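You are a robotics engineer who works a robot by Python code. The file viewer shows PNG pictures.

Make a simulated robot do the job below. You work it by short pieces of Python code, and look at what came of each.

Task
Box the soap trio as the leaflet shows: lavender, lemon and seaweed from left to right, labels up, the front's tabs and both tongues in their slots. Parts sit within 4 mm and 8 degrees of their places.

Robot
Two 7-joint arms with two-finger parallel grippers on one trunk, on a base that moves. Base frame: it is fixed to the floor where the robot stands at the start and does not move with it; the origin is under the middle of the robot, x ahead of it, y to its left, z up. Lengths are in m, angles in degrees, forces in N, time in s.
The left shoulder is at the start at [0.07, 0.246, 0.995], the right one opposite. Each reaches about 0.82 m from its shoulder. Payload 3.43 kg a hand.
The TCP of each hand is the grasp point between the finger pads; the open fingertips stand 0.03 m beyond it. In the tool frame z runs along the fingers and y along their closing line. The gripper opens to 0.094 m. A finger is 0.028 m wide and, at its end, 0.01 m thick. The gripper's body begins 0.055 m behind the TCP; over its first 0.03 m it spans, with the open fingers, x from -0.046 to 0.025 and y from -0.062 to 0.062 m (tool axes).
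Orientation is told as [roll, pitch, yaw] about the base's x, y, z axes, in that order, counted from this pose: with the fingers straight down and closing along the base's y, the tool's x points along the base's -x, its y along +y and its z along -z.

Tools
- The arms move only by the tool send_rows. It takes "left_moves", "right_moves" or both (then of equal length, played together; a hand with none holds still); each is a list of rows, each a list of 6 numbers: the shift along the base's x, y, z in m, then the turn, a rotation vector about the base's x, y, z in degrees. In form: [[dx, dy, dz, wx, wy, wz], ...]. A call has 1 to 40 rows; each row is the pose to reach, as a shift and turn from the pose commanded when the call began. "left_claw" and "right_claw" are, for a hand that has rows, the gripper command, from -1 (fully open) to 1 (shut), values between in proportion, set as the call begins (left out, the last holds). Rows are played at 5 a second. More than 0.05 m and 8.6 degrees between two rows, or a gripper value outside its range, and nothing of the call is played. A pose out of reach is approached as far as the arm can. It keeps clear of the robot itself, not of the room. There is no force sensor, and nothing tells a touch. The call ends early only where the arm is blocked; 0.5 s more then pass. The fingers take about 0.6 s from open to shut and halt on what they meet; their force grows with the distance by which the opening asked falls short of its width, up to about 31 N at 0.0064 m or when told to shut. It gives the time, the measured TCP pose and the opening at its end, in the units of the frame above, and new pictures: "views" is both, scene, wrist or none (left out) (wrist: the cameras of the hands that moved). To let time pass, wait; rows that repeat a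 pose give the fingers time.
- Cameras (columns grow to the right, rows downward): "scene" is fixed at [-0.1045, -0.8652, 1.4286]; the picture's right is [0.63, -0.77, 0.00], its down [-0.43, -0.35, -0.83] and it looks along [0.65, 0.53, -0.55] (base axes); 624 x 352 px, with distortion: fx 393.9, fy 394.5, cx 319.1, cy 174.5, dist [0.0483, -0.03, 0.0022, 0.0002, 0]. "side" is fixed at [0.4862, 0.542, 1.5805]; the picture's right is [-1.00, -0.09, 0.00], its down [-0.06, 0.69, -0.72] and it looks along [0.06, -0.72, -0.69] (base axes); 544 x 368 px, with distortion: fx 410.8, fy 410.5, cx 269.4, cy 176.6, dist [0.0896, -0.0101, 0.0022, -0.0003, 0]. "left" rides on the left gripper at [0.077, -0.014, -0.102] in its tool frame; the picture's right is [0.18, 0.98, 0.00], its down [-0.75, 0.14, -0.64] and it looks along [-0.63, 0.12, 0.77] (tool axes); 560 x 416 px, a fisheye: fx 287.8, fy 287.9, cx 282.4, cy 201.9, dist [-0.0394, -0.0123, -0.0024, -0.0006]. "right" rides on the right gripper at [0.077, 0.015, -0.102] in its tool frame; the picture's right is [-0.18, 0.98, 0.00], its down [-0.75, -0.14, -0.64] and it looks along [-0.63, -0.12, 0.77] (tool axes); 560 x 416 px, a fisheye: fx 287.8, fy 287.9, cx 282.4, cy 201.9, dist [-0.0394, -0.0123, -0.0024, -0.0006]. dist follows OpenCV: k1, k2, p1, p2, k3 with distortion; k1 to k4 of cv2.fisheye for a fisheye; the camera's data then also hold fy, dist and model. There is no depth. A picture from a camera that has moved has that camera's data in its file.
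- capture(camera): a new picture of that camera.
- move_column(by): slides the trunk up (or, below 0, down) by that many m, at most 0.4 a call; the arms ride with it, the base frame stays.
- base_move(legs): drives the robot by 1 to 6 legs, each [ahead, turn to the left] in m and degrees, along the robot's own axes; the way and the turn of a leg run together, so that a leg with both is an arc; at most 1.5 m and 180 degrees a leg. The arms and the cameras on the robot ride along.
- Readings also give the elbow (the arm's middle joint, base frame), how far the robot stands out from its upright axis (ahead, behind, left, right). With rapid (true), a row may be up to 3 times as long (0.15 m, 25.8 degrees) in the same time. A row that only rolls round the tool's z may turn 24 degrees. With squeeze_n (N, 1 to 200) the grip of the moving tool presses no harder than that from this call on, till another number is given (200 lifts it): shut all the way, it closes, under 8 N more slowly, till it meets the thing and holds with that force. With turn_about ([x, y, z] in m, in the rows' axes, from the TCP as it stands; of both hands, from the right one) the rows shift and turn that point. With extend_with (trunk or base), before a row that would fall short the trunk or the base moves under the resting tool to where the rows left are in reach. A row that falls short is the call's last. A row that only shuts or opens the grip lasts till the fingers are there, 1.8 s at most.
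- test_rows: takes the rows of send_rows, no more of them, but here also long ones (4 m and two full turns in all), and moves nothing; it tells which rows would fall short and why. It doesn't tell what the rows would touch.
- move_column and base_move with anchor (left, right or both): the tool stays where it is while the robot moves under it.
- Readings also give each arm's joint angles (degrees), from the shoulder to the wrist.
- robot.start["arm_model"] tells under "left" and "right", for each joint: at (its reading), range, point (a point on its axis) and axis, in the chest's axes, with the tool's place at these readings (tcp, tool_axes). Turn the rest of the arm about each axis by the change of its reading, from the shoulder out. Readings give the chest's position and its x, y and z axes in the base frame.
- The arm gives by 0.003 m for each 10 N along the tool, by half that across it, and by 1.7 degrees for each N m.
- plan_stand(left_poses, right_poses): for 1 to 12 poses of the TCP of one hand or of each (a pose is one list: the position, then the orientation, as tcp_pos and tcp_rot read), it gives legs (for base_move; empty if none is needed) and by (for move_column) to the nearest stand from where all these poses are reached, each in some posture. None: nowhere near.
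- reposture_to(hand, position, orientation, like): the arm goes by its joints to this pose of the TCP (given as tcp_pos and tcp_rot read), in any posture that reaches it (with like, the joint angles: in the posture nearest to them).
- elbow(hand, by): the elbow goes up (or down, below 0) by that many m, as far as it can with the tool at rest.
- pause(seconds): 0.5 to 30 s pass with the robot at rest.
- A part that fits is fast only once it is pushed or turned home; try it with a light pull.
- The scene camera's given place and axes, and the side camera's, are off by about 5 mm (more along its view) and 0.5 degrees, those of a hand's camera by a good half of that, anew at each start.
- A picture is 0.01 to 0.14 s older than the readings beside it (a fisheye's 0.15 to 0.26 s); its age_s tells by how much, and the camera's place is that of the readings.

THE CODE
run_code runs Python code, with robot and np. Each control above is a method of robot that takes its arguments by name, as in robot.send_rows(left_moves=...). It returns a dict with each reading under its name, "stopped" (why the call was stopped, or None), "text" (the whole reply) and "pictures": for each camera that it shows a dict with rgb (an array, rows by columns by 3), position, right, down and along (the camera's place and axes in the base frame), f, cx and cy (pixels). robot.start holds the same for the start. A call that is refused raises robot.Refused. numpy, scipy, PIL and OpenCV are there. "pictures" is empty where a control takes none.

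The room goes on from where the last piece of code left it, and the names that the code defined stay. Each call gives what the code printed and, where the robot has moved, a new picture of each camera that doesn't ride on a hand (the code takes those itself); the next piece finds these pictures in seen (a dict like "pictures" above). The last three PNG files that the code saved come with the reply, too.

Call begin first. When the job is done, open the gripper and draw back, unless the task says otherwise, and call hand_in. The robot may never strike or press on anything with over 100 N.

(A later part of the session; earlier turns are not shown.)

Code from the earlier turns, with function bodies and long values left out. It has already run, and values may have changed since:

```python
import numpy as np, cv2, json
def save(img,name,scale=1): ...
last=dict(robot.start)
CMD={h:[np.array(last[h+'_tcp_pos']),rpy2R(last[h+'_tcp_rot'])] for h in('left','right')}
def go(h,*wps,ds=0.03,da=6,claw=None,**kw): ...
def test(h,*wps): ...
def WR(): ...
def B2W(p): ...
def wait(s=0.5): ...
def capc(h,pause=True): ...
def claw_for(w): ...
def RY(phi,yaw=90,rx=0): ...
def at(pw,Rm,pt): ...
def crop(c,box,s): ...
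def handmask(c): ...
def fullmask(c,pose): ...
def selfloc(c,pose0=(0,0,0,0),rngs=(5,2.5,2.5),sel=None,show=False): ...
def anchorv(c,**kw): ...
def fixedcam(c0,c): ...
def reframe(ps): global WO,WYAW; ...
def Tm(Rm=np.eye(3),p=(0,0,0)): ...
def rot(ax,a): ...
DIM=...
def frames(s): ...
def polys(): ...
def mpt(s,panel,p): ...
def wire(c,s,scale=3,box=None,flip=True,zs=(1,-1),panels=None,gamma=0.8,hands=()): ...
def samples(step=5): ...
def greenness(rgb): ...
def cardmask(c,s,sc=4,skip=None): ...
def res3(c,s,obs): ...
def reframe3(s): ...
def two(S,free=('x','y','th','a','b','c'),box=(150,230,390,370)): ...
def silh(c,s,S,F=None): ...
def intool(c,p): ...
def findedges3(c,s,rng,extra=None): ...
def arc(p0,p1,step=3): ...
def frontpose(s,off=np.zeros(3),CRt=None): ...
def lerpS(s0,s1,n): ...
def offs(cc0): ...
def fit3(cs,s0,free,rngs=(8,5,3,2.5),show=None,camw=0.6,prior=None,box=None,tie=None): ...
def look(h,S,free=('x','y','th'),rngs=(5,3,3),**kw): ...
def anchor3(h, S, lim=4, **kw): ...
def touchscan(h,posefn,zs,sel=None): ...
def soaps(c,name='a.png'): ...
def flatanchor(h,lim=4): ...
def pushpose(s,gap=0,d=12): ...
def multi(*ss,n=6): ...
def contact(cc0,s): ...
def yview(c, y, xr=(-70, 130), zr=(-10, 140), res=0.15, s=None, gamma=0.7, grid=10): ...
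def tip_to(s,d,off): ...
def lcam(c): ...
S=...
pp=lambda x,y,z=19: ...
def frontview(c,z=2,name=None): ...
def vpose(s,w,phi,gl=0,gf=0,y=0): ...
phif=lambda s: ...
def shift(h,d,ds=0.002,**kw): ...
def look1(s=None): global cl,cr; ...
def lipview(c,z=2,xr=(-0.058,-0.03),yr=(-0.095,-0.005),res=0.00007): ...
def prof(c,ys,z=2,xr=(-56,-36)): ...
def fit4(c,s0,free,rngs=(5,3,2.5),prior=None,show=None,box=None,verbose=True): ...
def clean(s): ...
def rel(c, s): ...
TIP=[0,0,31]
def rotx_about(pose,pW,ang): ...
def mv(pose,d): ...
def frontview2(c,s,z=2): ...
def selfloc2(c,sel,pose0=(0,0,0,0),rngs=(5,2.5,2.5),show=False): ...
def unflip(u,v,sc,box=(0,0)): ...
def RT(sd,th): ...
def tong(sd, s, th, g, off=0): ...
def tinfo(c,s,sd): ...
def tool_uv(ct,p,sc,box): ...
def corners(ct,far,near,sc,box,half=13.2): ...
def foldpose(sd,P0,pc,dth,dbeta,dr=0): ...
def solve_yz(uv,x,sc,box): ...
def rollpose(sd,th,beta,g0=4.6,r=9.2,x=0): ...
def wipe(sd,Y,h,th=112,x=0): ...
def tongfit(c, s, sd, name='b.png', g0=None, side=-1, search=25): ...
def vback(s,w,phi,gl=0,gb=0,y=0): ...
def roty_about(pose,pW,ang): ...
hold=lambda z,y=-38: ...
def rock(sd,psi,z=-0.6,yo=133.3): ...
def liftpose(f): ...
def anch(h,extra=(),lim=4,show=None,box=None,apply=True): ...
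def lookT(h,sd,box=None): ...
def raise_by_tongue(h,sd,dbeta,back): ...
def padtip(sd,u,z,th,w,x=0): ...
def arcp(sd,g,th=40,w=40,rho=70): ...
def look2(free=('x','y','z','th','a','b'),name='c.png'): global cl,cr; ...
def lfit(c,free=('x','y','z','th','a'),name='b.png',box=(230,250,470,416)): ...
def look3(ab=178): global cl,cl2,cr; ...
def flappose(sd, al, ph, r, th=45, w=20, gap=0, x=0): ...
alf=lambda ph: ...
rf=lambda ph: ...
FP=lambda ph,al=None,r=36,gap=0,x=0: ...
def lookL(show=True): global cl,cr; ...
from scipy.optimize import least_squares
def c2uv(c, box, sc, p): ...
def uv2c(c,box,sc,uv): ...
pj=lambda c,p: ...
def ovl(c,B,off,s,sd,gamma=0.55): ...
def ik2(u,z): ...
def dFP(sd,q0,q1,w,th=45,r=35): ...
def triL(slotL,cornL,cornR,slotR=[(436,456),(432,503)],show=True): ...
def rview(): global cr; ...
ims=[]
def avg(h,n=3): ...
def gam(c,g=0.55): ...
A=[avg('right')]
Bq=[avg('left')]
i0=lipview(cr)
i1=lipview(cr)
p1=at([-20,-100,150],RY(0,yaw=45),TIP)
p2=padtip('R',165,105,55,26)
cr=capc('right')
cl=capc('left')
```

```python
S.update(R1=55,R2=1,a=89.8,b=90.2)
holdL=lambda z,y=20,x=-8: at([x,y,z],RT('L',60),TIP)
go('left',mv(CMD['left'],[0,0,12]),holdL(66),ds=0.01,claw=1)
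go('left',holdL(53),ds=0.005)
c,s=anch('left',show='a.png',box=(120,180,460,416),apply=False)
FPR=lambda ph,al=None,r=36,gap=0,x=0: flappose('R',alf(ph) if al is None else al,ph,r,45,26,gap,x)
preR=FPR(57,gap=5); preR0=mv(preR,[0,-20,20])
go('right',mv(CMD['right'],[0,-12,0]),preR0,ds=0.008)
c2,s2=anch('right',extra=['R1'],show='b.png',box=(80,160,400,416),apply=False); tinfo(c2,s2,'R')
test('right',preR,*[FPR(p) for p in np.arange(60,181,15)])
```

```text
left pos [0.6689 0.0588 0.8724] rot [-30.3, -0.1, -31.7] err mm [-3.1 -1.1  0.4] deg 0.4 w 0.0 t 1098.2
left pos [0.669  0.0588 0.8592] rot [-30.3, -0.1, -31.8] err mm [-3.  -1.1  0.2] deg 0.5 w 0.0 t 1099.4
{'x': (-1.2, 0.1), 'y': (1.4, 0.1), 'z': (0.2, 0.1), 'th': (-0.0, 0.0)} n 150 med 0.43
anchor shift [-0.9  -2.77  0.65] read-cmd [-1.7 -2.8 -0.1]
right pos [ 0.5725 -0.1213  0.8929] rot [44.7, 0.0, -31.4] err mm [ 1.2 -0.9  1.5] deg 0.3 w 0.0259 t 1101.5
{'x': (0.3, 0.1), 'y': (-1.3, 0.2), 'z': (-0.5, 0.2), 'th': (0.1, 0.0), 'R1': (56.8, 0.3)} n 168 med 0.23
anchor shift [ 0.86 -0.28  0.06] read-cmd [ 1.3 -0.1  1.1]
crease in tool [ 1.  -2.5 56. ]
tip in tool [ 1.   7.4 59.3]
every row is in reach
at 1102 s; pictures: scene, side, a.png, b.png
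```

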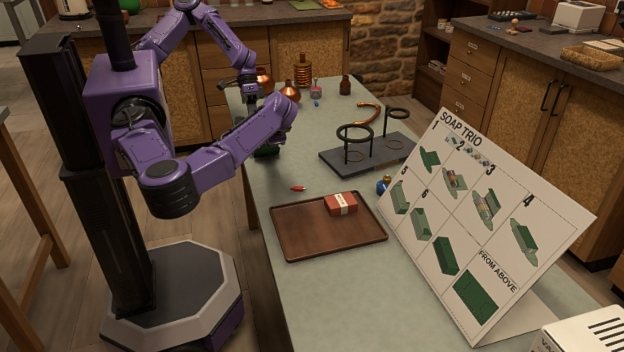

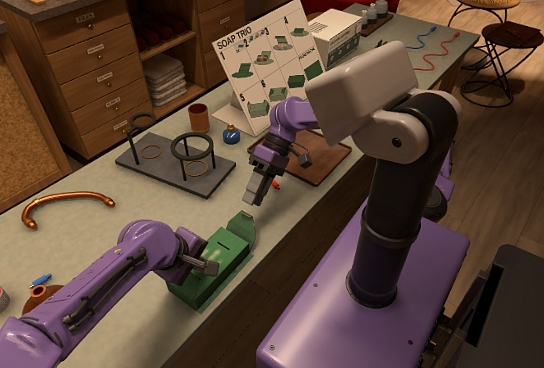

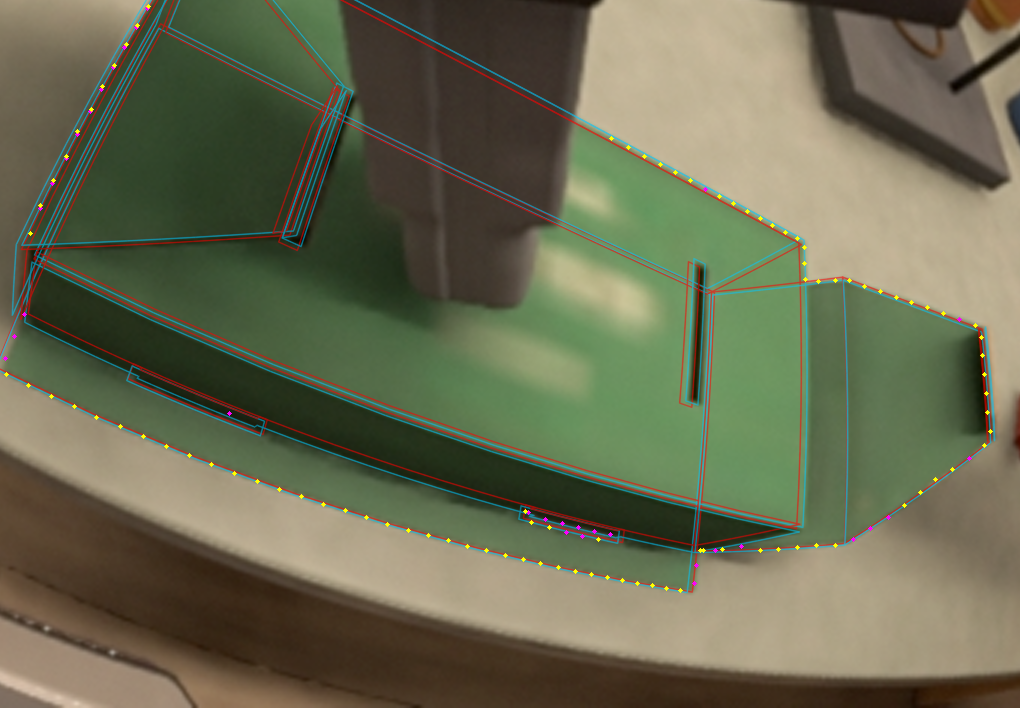

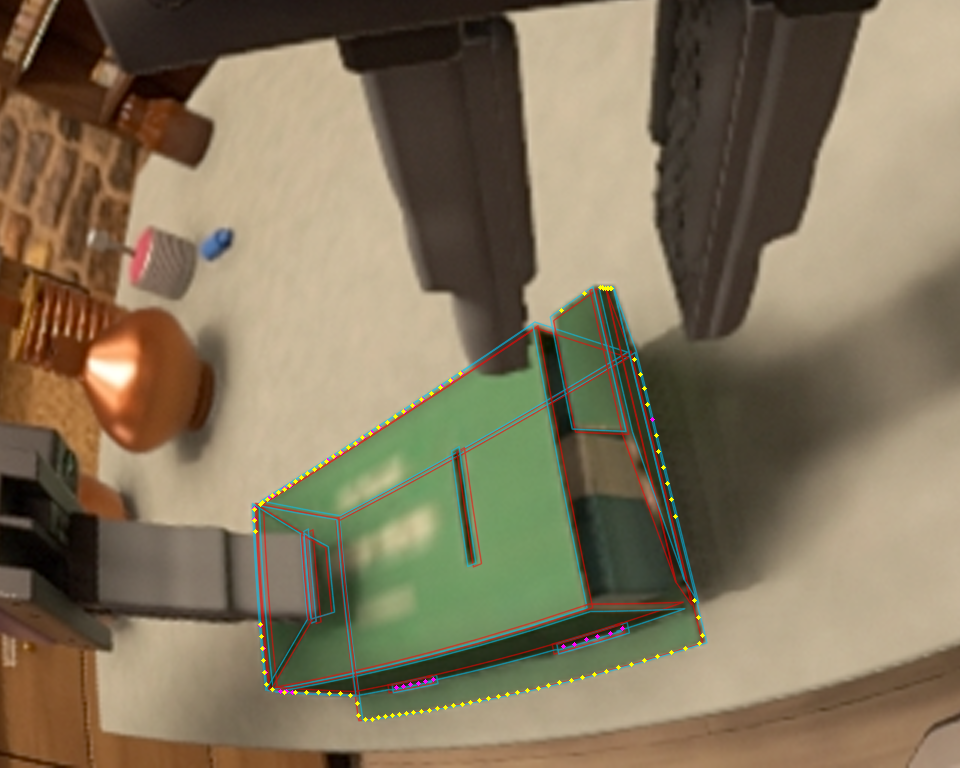

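```python
CMD['left'][0]=CMD['left'][0]+WR()@np.array([-0.9,-2.7,0.4])/1e3
CMD['right'][0]=CMD['right'][0]+WR()@np.array([0.8,-0.3,0.3])/1e3
go('left',holdL(47),ds=0.003); print(last['left_tcp_pos'])
go('left',holdL(43.9),ds=0.001)
go('right',preR,ds=0.005)
go('right',*[FPR(p) for p in np.arange(57,127,3)],ds=0.006)
S.update(R1=91.5,R2=34)
cr=capc('right'); s=fit4(cr,S,['x','y','z','th','R2'],show='c.png',box=(100,200,400,416)); print(rel(cr,s)-B2W(CMD['right'][0])*1e3)
go('right',*[FPR(p) for p in np.arange(127,157.1,3)],ds=0.006)
BRr=((230,210,390,370),6); BLr=((310,235,390,335),10)
def lookR():
    global cl,cr
    cl=capc('left'); cr=capc('right')
    save(crop(gam(cr),*BRr),'a.png'); save(crop(gam(cl),*BLr),'b.png')
lookR()
```

```text
left pos [0.6727 0.0594 0.8528] rot [-30.3, -0.1, -31.8] err mm [ 0.7 -0.5 -0.2] deg 0.5 w 0.0 t 1103.0
[0.6727, 0.0594, 0.8528]
left pos [0.6712 0.0609 0.8513] rot [-30.3, -0.2, -31.8] err mm [-0.8  1.   1.4] deg 0.5 w 0.0 t 1103.8
right pos [ 0.5792 -0.1031  0.8704] rot [44.7, 0.0, -31.4] err mm [-2.5  0.2 -1. ] deg 0.3 w 0.0259 t 1105.4
right pos [ 0.6172 -0.0427  0.8815] rot [44.6, -0.1, -31.4] err mm [-1.4  0.2 -0.5] deg 0.4 w 0.0259 t 1110.5
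{'x': (-0.2, 0.1), 'y': (0.5, 0.1), 'z': (-0.2, 0.1), 'th': (0.0, 0.0), 'R2': (33.2, 0.7)} n 153 med 0.29
[-1.7851 -1.266  -1.1286]
right pos [ 0.622  -0.034   0.8696] rot [44.6, -0.1, -31.4] err mm [-2.2 -0.3 -0.4] deg 0.4 w 0.0259 t 1113.5
at 1114 s; pictures: scene, side, c.png, a.png, b.png
```

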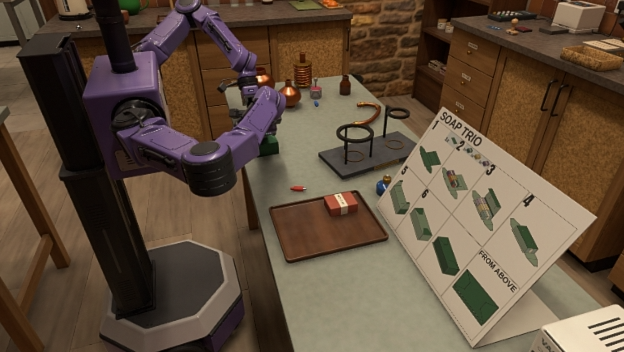

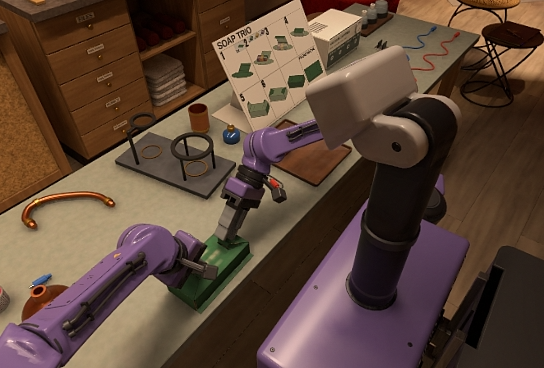

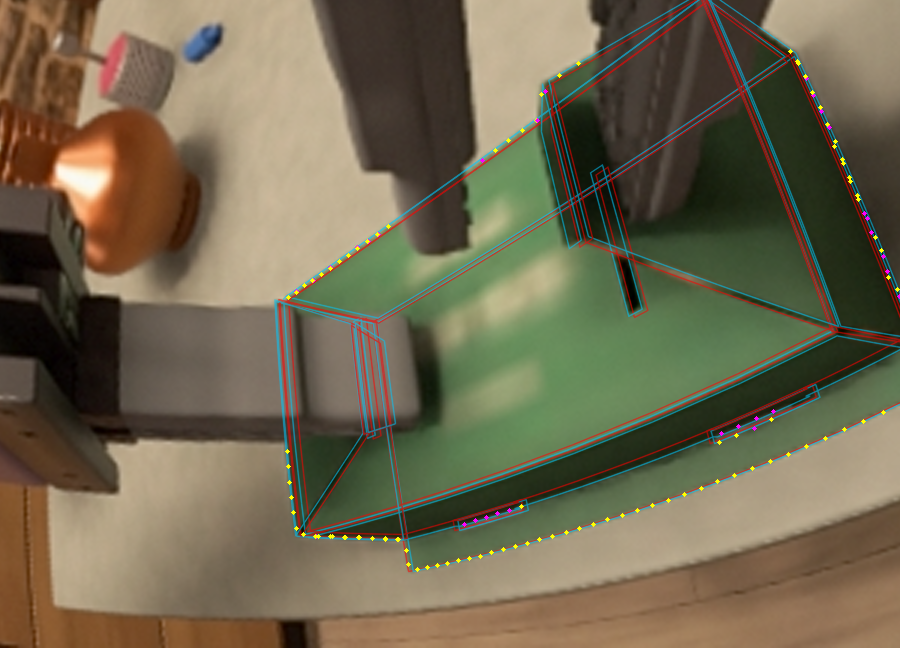

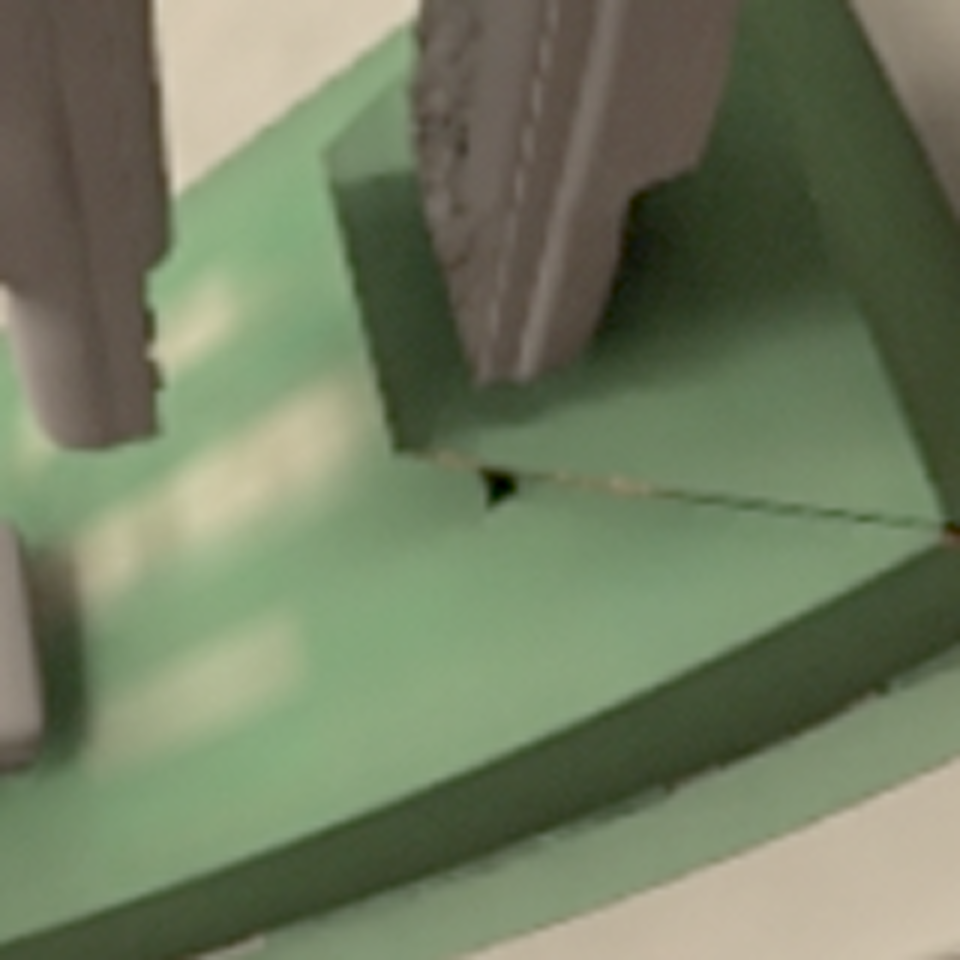

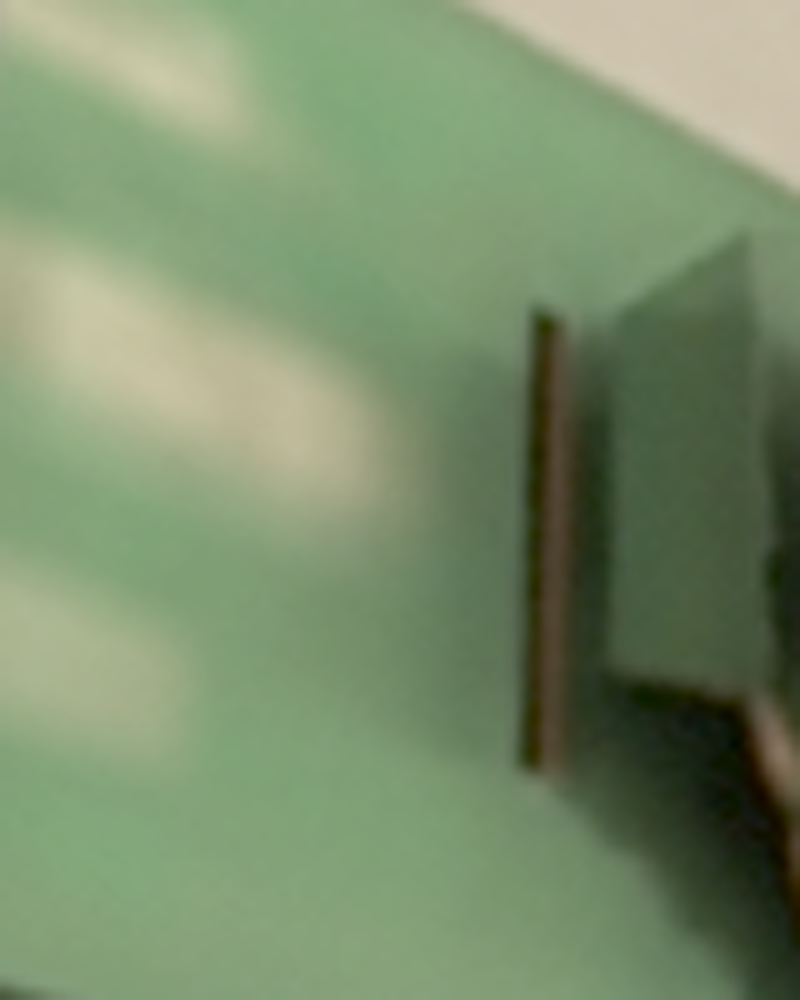

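```python
refR=np.array([[-18.4,-48.7,41.3],[-18.4,-45,41.3]])
def triR(slotR,cornR,cornL,tipL=None,slotL=[(562,780),(517,770)],show=True):
    oR=np.mean([c2uv(cr,*BRr,p) for p in slotR]-pj(cr,refR),0); oL=np.mean([c2uv(cl,*BLr,p) for p in slotL]-pj(cl,refR),0)
    r=least_squares(lambda p:np.r_[pj(cr,p+np.array([0,0.7,0.7]))+oR-c2uv(cr,*BRr,cornR),pj(cl,p)+oL-c2uv(cl,*BLr,cornL)],[-17,-50,58]); print('crease corner',r.x.round(1),r.fun.round(2))
    q=ik2(-r.x[1],r.x[2]); s=dict(S,R1=q[0],R2=q[1])
    if tipL is not None:
        for g in(88,92,96,100):
            sg=dict(s,R3=g); yy=np.sign(frames(sg)['R3'][0,1]); print(g,uv2c(cl,*BLr,pj(cl,mpt(sg,'R3',[DIM['tong'],-13.2*yy,-1]))+oL).round(0),'seen',tipL)
    print('wall,flap',q.round(1),'tip',mpt(s,'R3',[DIM['tong'],0,0]).round(1))
    if show: save(ovl(cr,((230,210,410,370),6),oR,s,'R'),'a.png'); save(ovl(cl,BLr,oL,s,'R'),'b.png')
    return q
q=triR([(520,490),(488,508)],(396,451),(757,703),(607,668))
```

```text
crease corner [-17.5 -49.1  58.3] [-0.22 -0.34 -0.14  0.44]
88 [[598. 656.]] seen (607, 668)
92 [[601. 660.]] seen (607, 668)
96 [[605. 664.]] seen (607, 668)
100 [[610. 668.]] seen (607, 668)
wall,flap [92.  65.5] tip [ -0.  -46.2  48.3]
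at 1114 s; pictures: a.png, b.png
```

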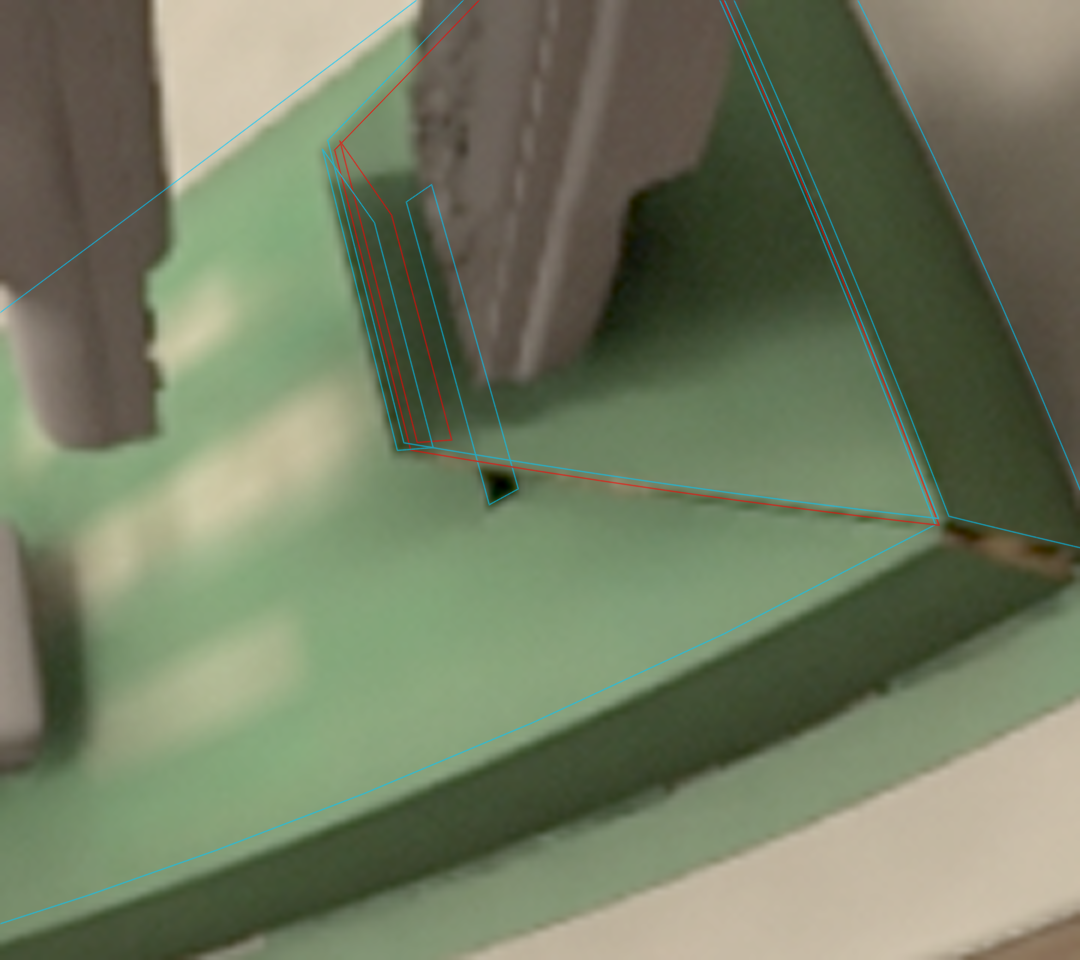

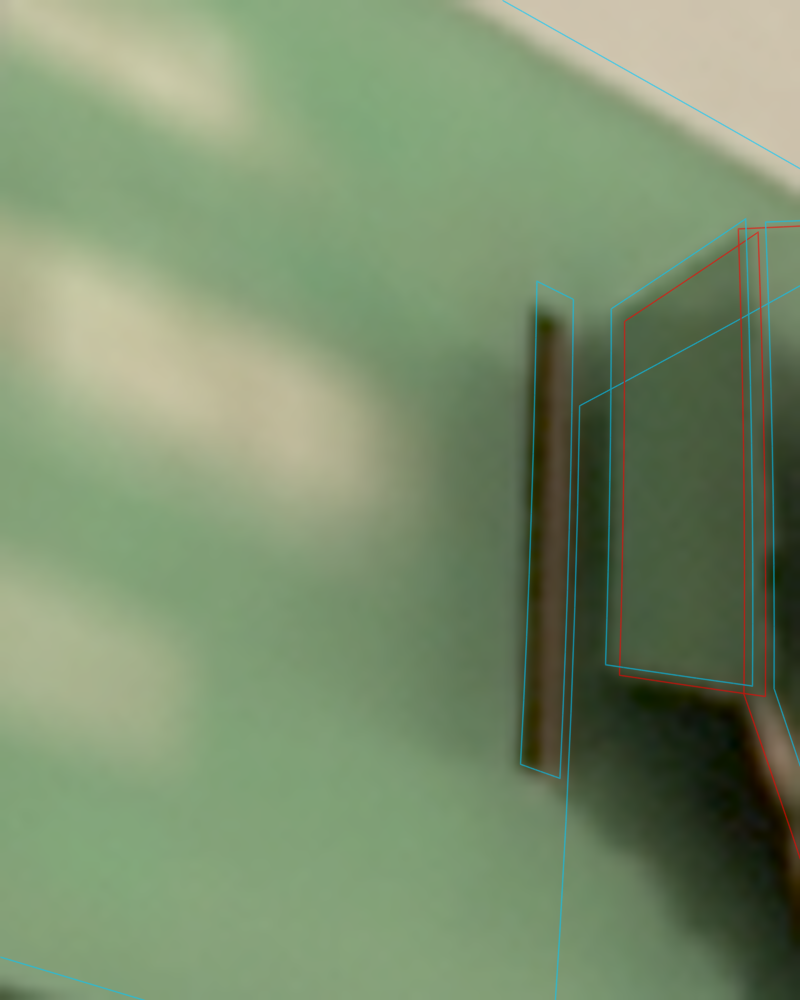

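```python
d=dFP('R',q,(90.3,74),26); print(d.round(2))
shift('right',d,ds=0.001)
BLr=((310,235,400,335),10)
lookR()
s=dict(S,R1=90.3,R2=74); print(mpt(s,'R3',[0,0,0]),mpt(s,'R3',[DIM['tong'],0,0]))
```

```text
[-0.    0.34 -2.92]
right pos [ 0.6217 -0.0326  0.8669] rot [44.8, -0.1, -31.4] err mm [-2.7  0.9 -0.2] deg 0.2 w 0.0256 t 1115.3
[ -0.     -48.7115  53.6294] [ -0.     -46.9508  43.3287]
at 1116 s; pictures: scene, side, a.png, b.png
```

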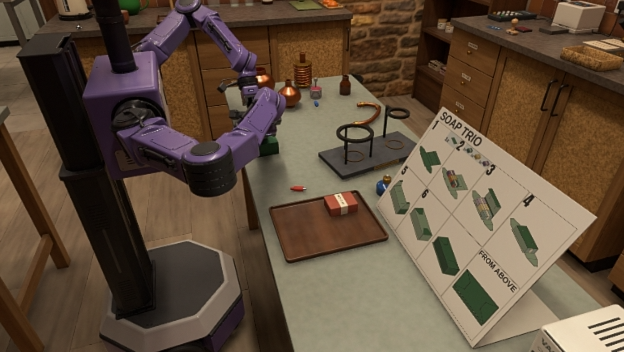

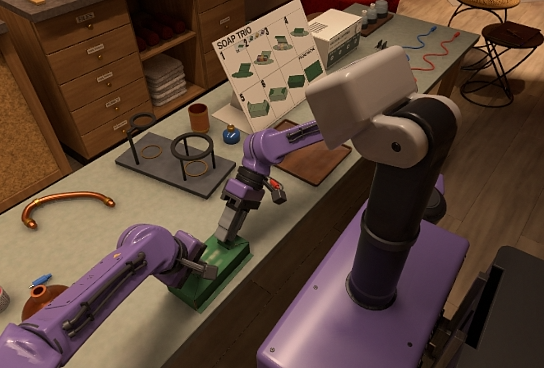

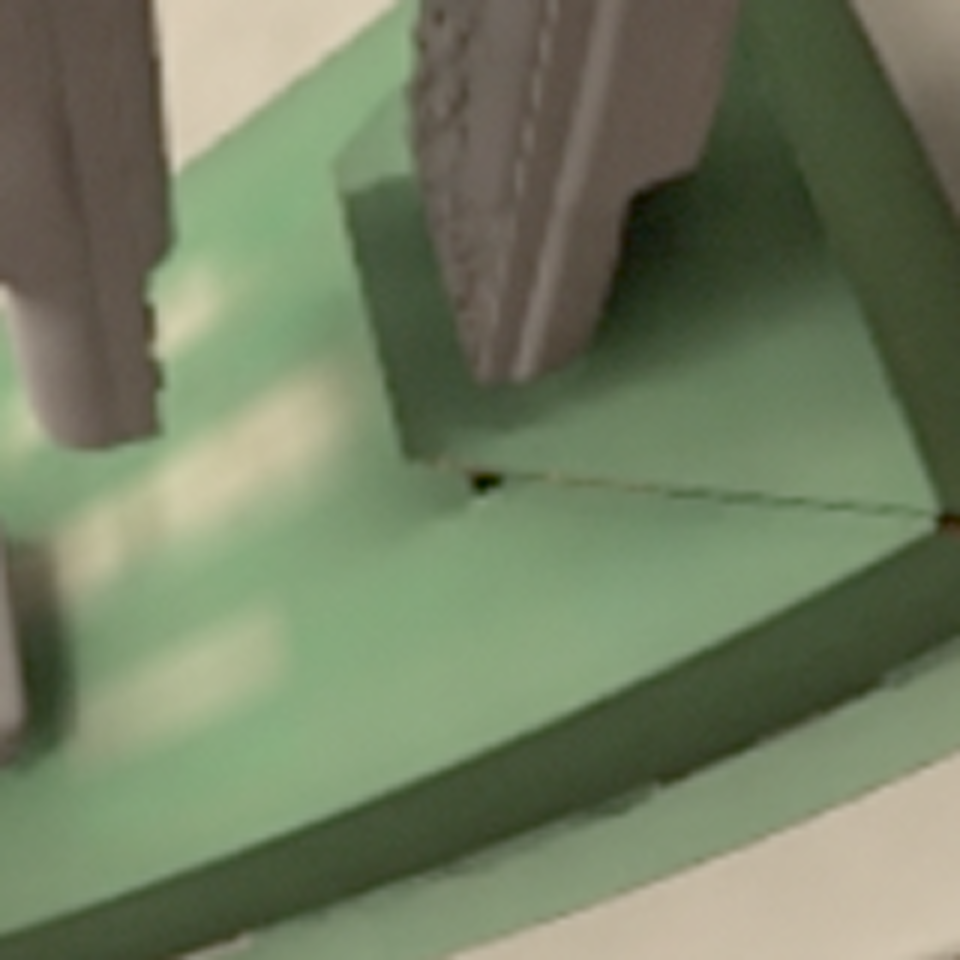

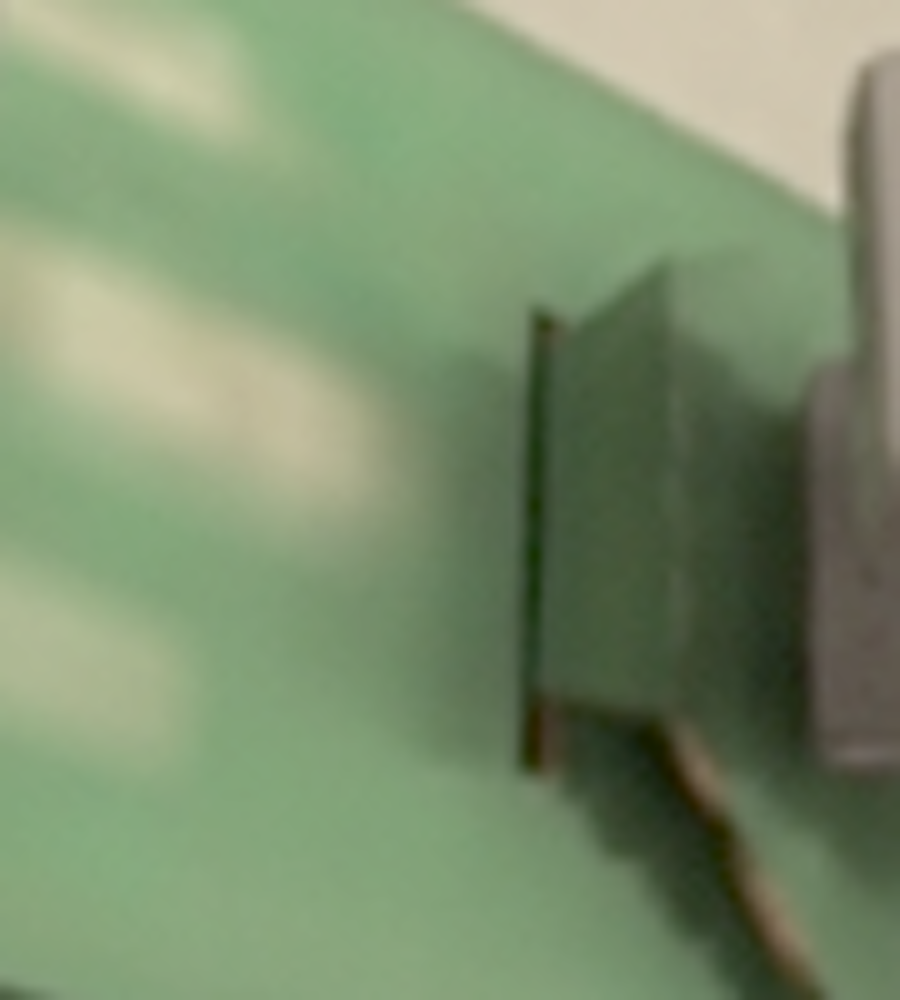

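```python
q=triR([(505,483),(474,501)],(408,460),(672,722),(541,692),show=False)
```

```text
crease corner [-17.4 -47.6  52.4] [-0.2  -0.32 -0.13  0.41]
88 [[525. 684.]] seen (541, 692)
92 [[530. 688.]] seen (541, 692)
96 [[535. 692.]] seen (541, 692)
100 [[541. 695.]] seen (541, 692)
wall,flap [91.4 74.6] tip [ -0.  -46.2  42.1]
at 1116 s; pictures: none, as the robot has not moved
```

```python
shift('right',[0,-0.6,0],ds=0.001)
d=dFP('R',(90.6,75.4),(90.6,80),26); print(d.round(2))
shift('right',d,ds=0.001)
lookR()
```

```text
right pos [ 0.6215 -0.0327  0.8668] rot [44.8, -0.1, -31.4] err mm [-2.6  1.3 -0.3] deg 0.2 w 0.0257 t 1116.7
[-0.    0.85 -2.08]
right pos [ 0.6226 -0.0326  0.8648] rot [44.8, -0.1, -31.4] err mm [-1.9  0.6 -0.3] deg 0.2 w 0.0256 t 1117.7
at 1119 s; pictures: scene, side, a.png, b.png
```

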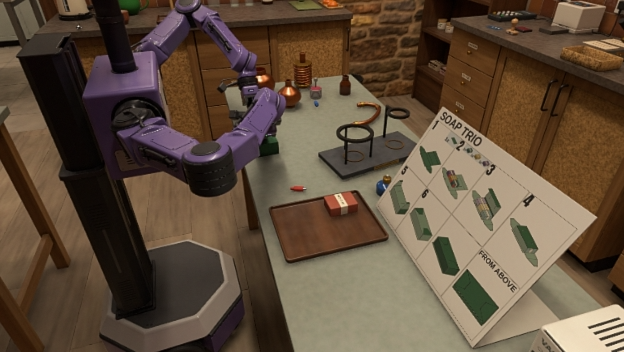

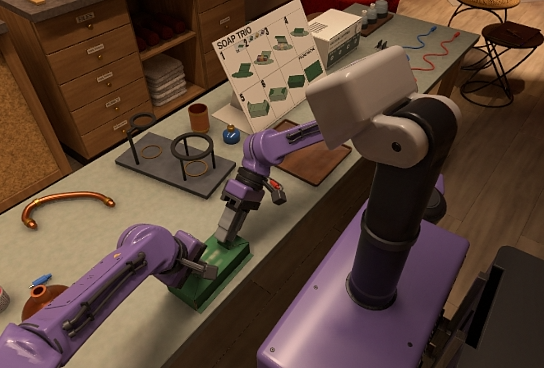

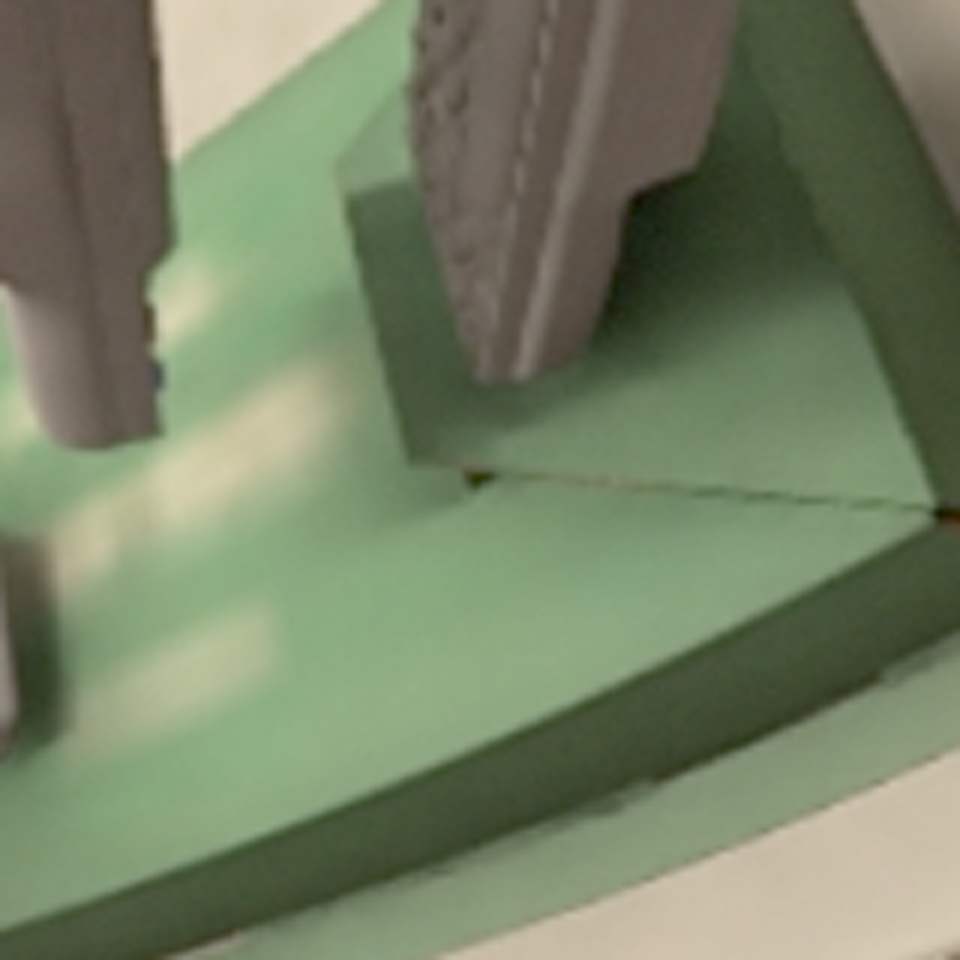

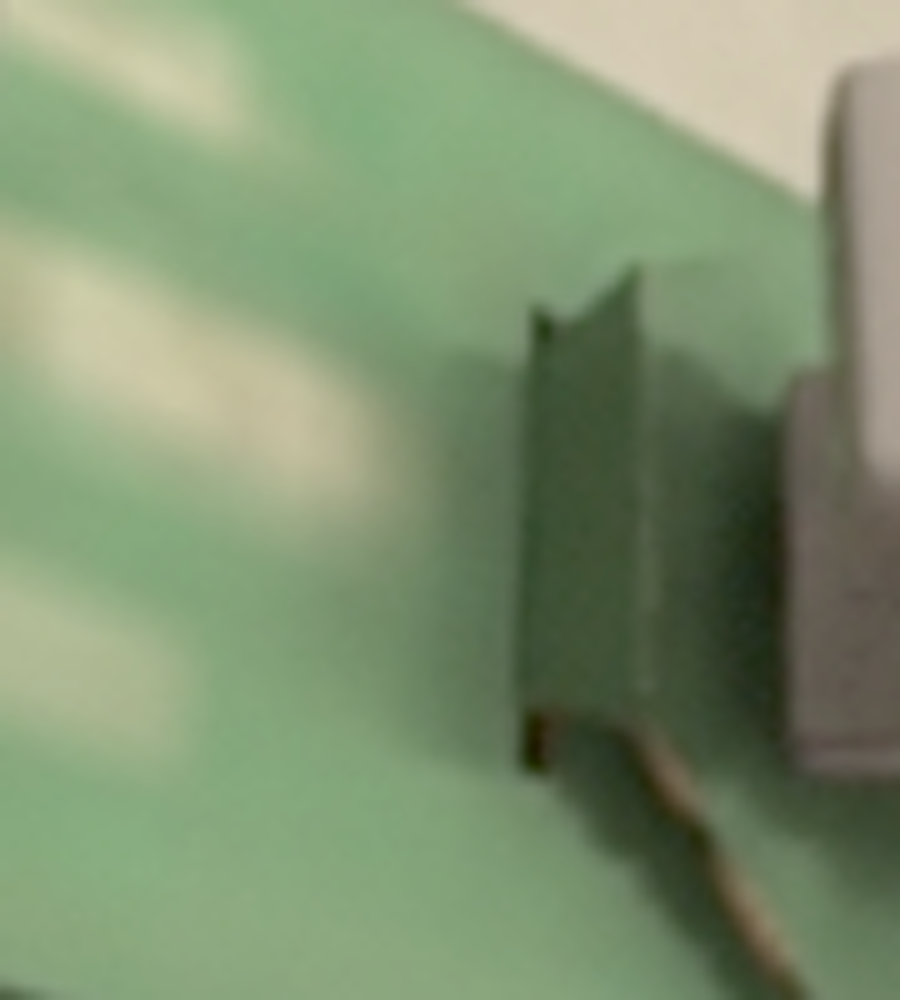

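```python
q=triR([(499,480),(468,497)],(410,465),(642,730),show=False)
tipz=mpt(dict(S,R1=q[0],R2=q[1]),'R3',[DIM['tong'],0,0])[2]
if tipz<40.6:
    d=dFP('R',q,(90.2,86),26); print(d.round(2))
    shift('right',d,ds=0.001)
    lookR()
```

```text
crease corner [-17.6 -47.   50.4] [-0.14 -0.23 -0.1   0.29]
wall,flap [91.7 77.2] tip [ -0. -46.  40.]
[ 0.    0.12 -3.38]
right pos [ 0.6232 -0.0329  0.8641] rot [44.7, -0.1, -31.5] err mm [-1.4  0.2  2.4] deg 0.3 w 0.0252 t 1119.6
at 1121 s; pictures: scene, side, a.png, b.png
```

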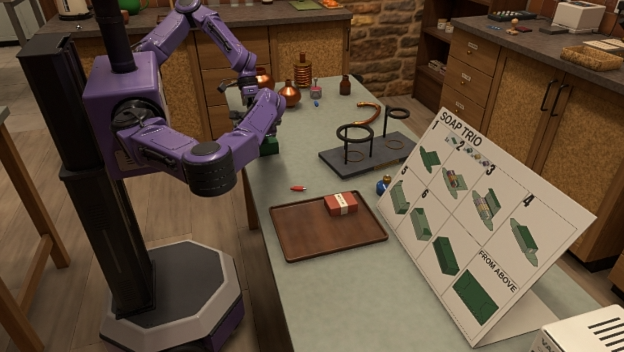

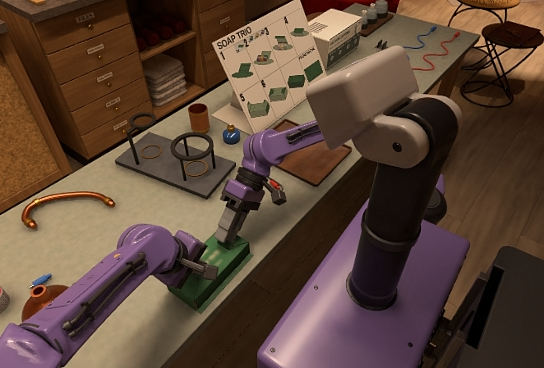

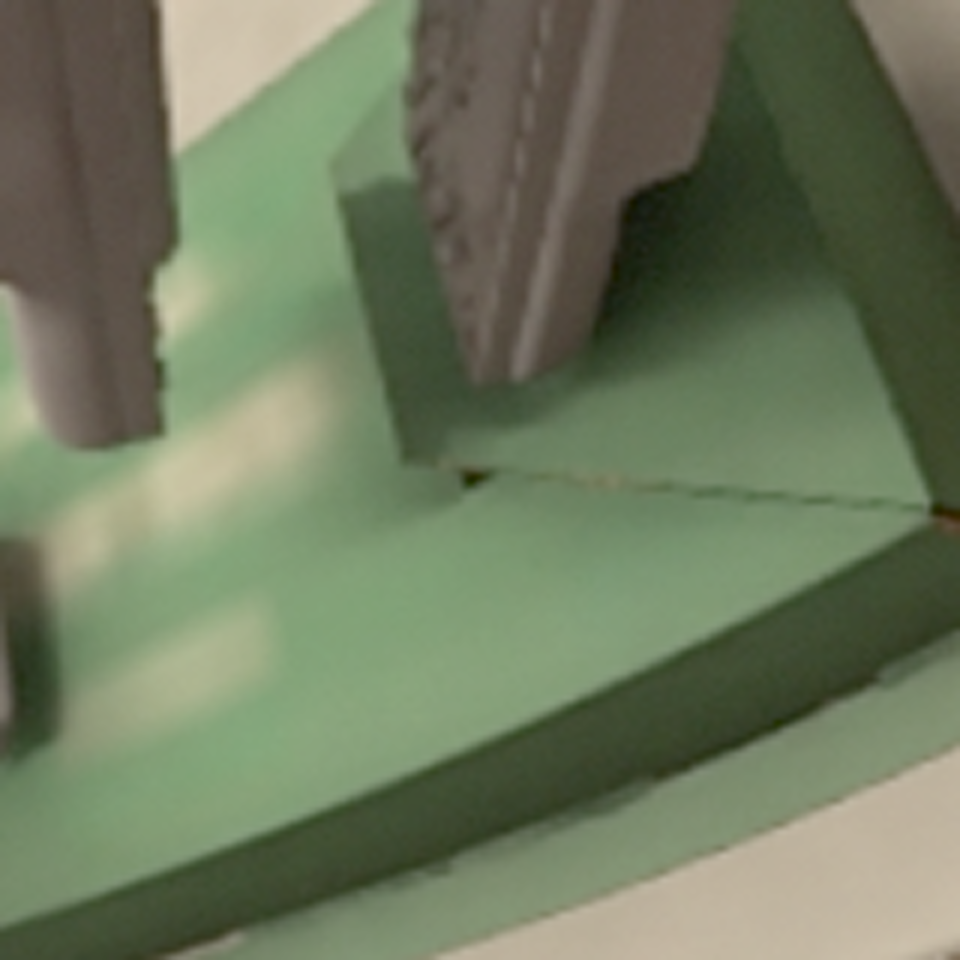

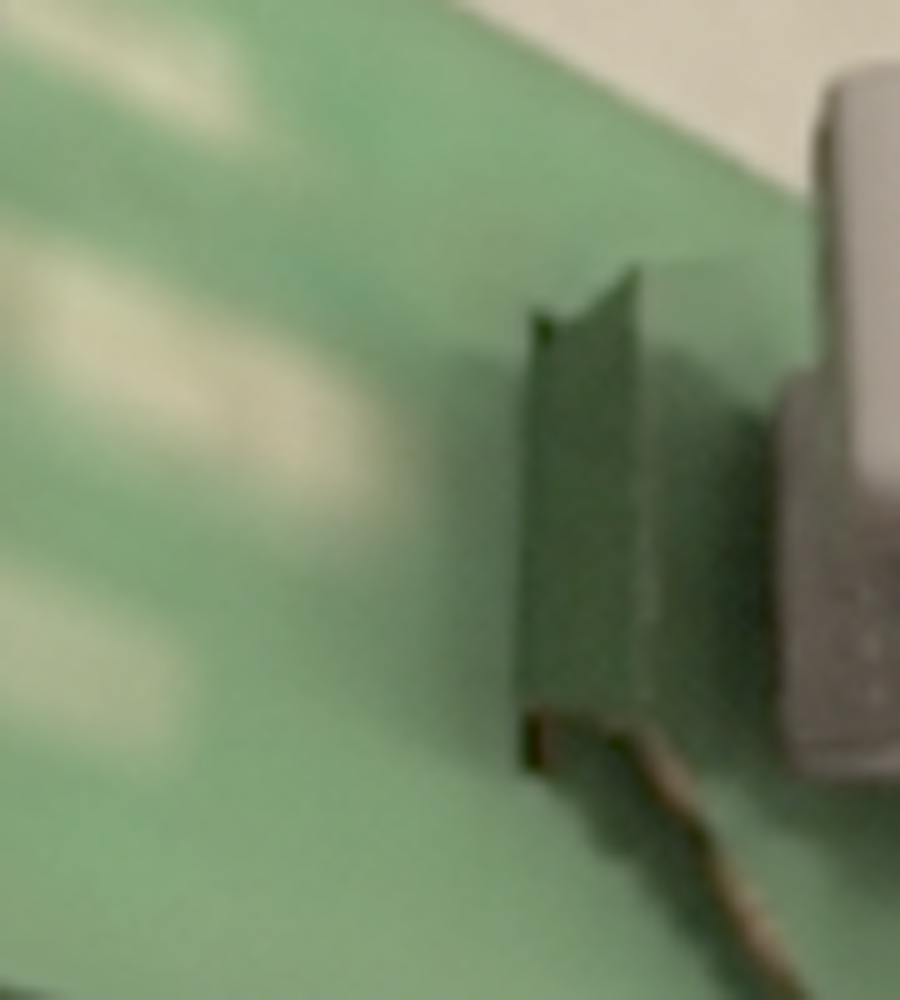

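```python
shift('right',[0,0,3.4],ds=0.001)
shift('right',[0,-1.5,0.8],ds=0.0007)
lookR()
```

```text
right pos [ 0.6232 -0.0329  0.8645] rot [44.7, -0.1, -31.5] err mm [-1.4  0.2 -0.6] deg 0.3 w 0.0254 t 1121.6
right pos [ 0.6199 -0.035   0.8658] rot [44.7, -0.1, -31.5] err mm [-3.9 -0.6 -0.1] deg 0.3 w 0.0257 t 1122.6
at 1124 s; pictures: scene, side, a.png, b.png
```

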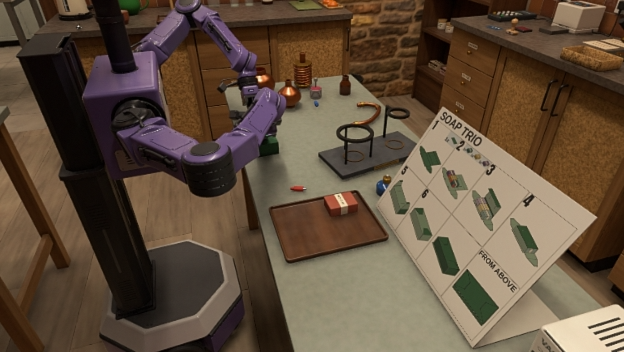

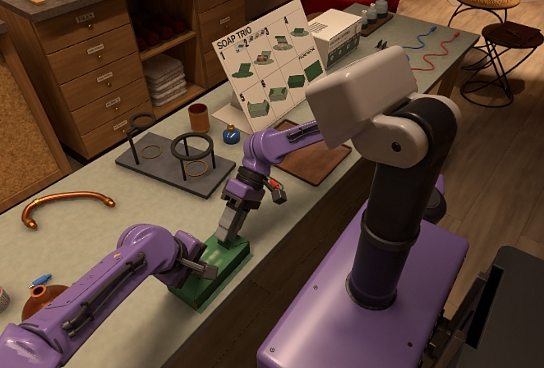

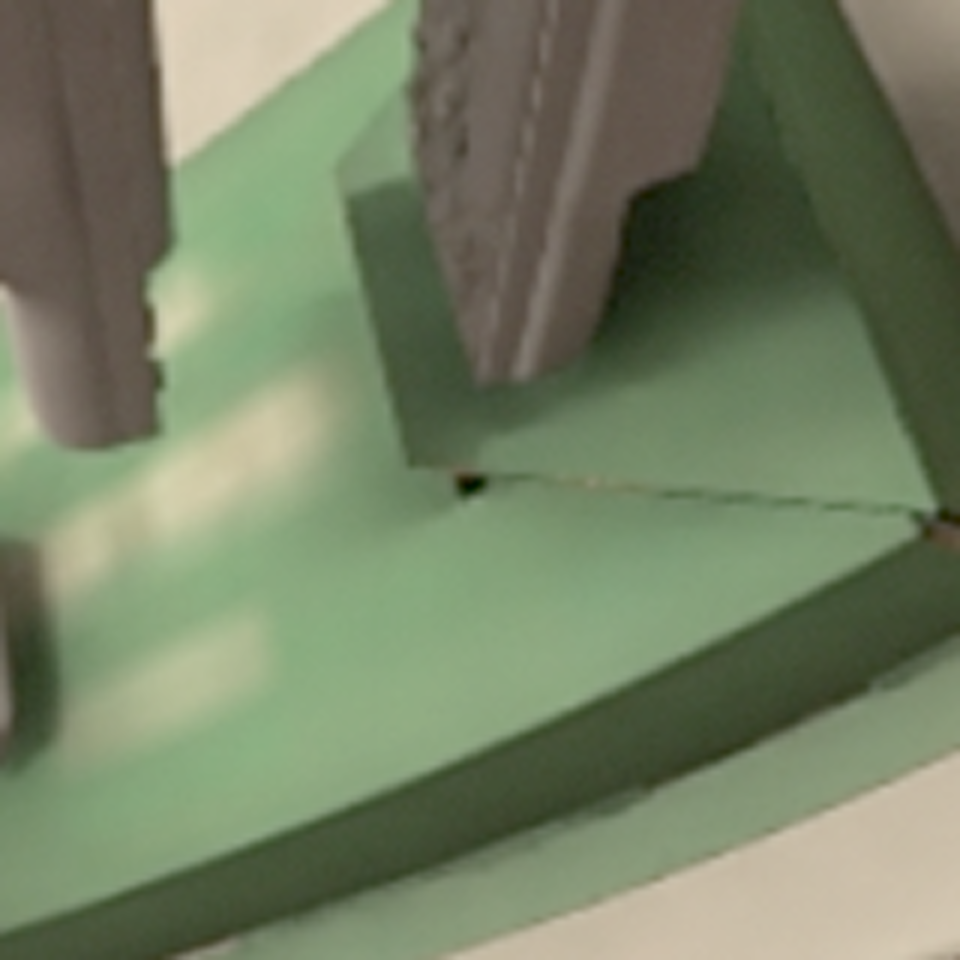

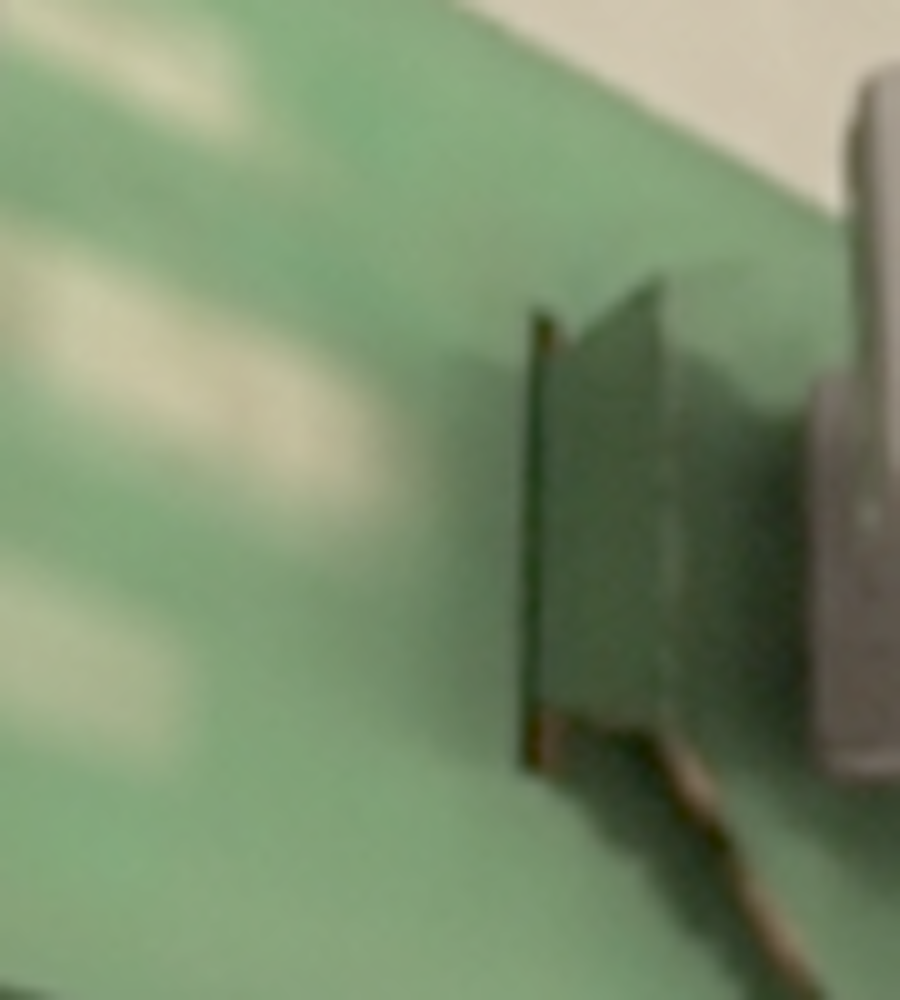

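```python
q=triR([(491,486),(460,503)],(409,468),(664,738),(540,706),show=False)
shift('right',[0,0.4,-2.2],ds=0.0008)
lookR()
```

```text
crease corner [-18.  -48.3  51.1] [-0.17 -0.27 -0.11  0.34]
88 [[520. 694.]] seen (540, 706)
92 [[525. 698.]] seen (540, 706)
96 [[531. 702.]] seen (540, 706)
100 [[537. 705.]] seen (540, 706)
wall,flap [90.  77.8] tip [ -0.  -47.2  40.7]
right pos [ 0.6228 -0.0336  0.8635] rot [44.7, -0.1, -31.5] err mm [-1.2  0.5 -0.2] deg 0.3 w 0.0257 t 1124.5
at 1126 s; pictures: scene, side, a.png, b.png
```

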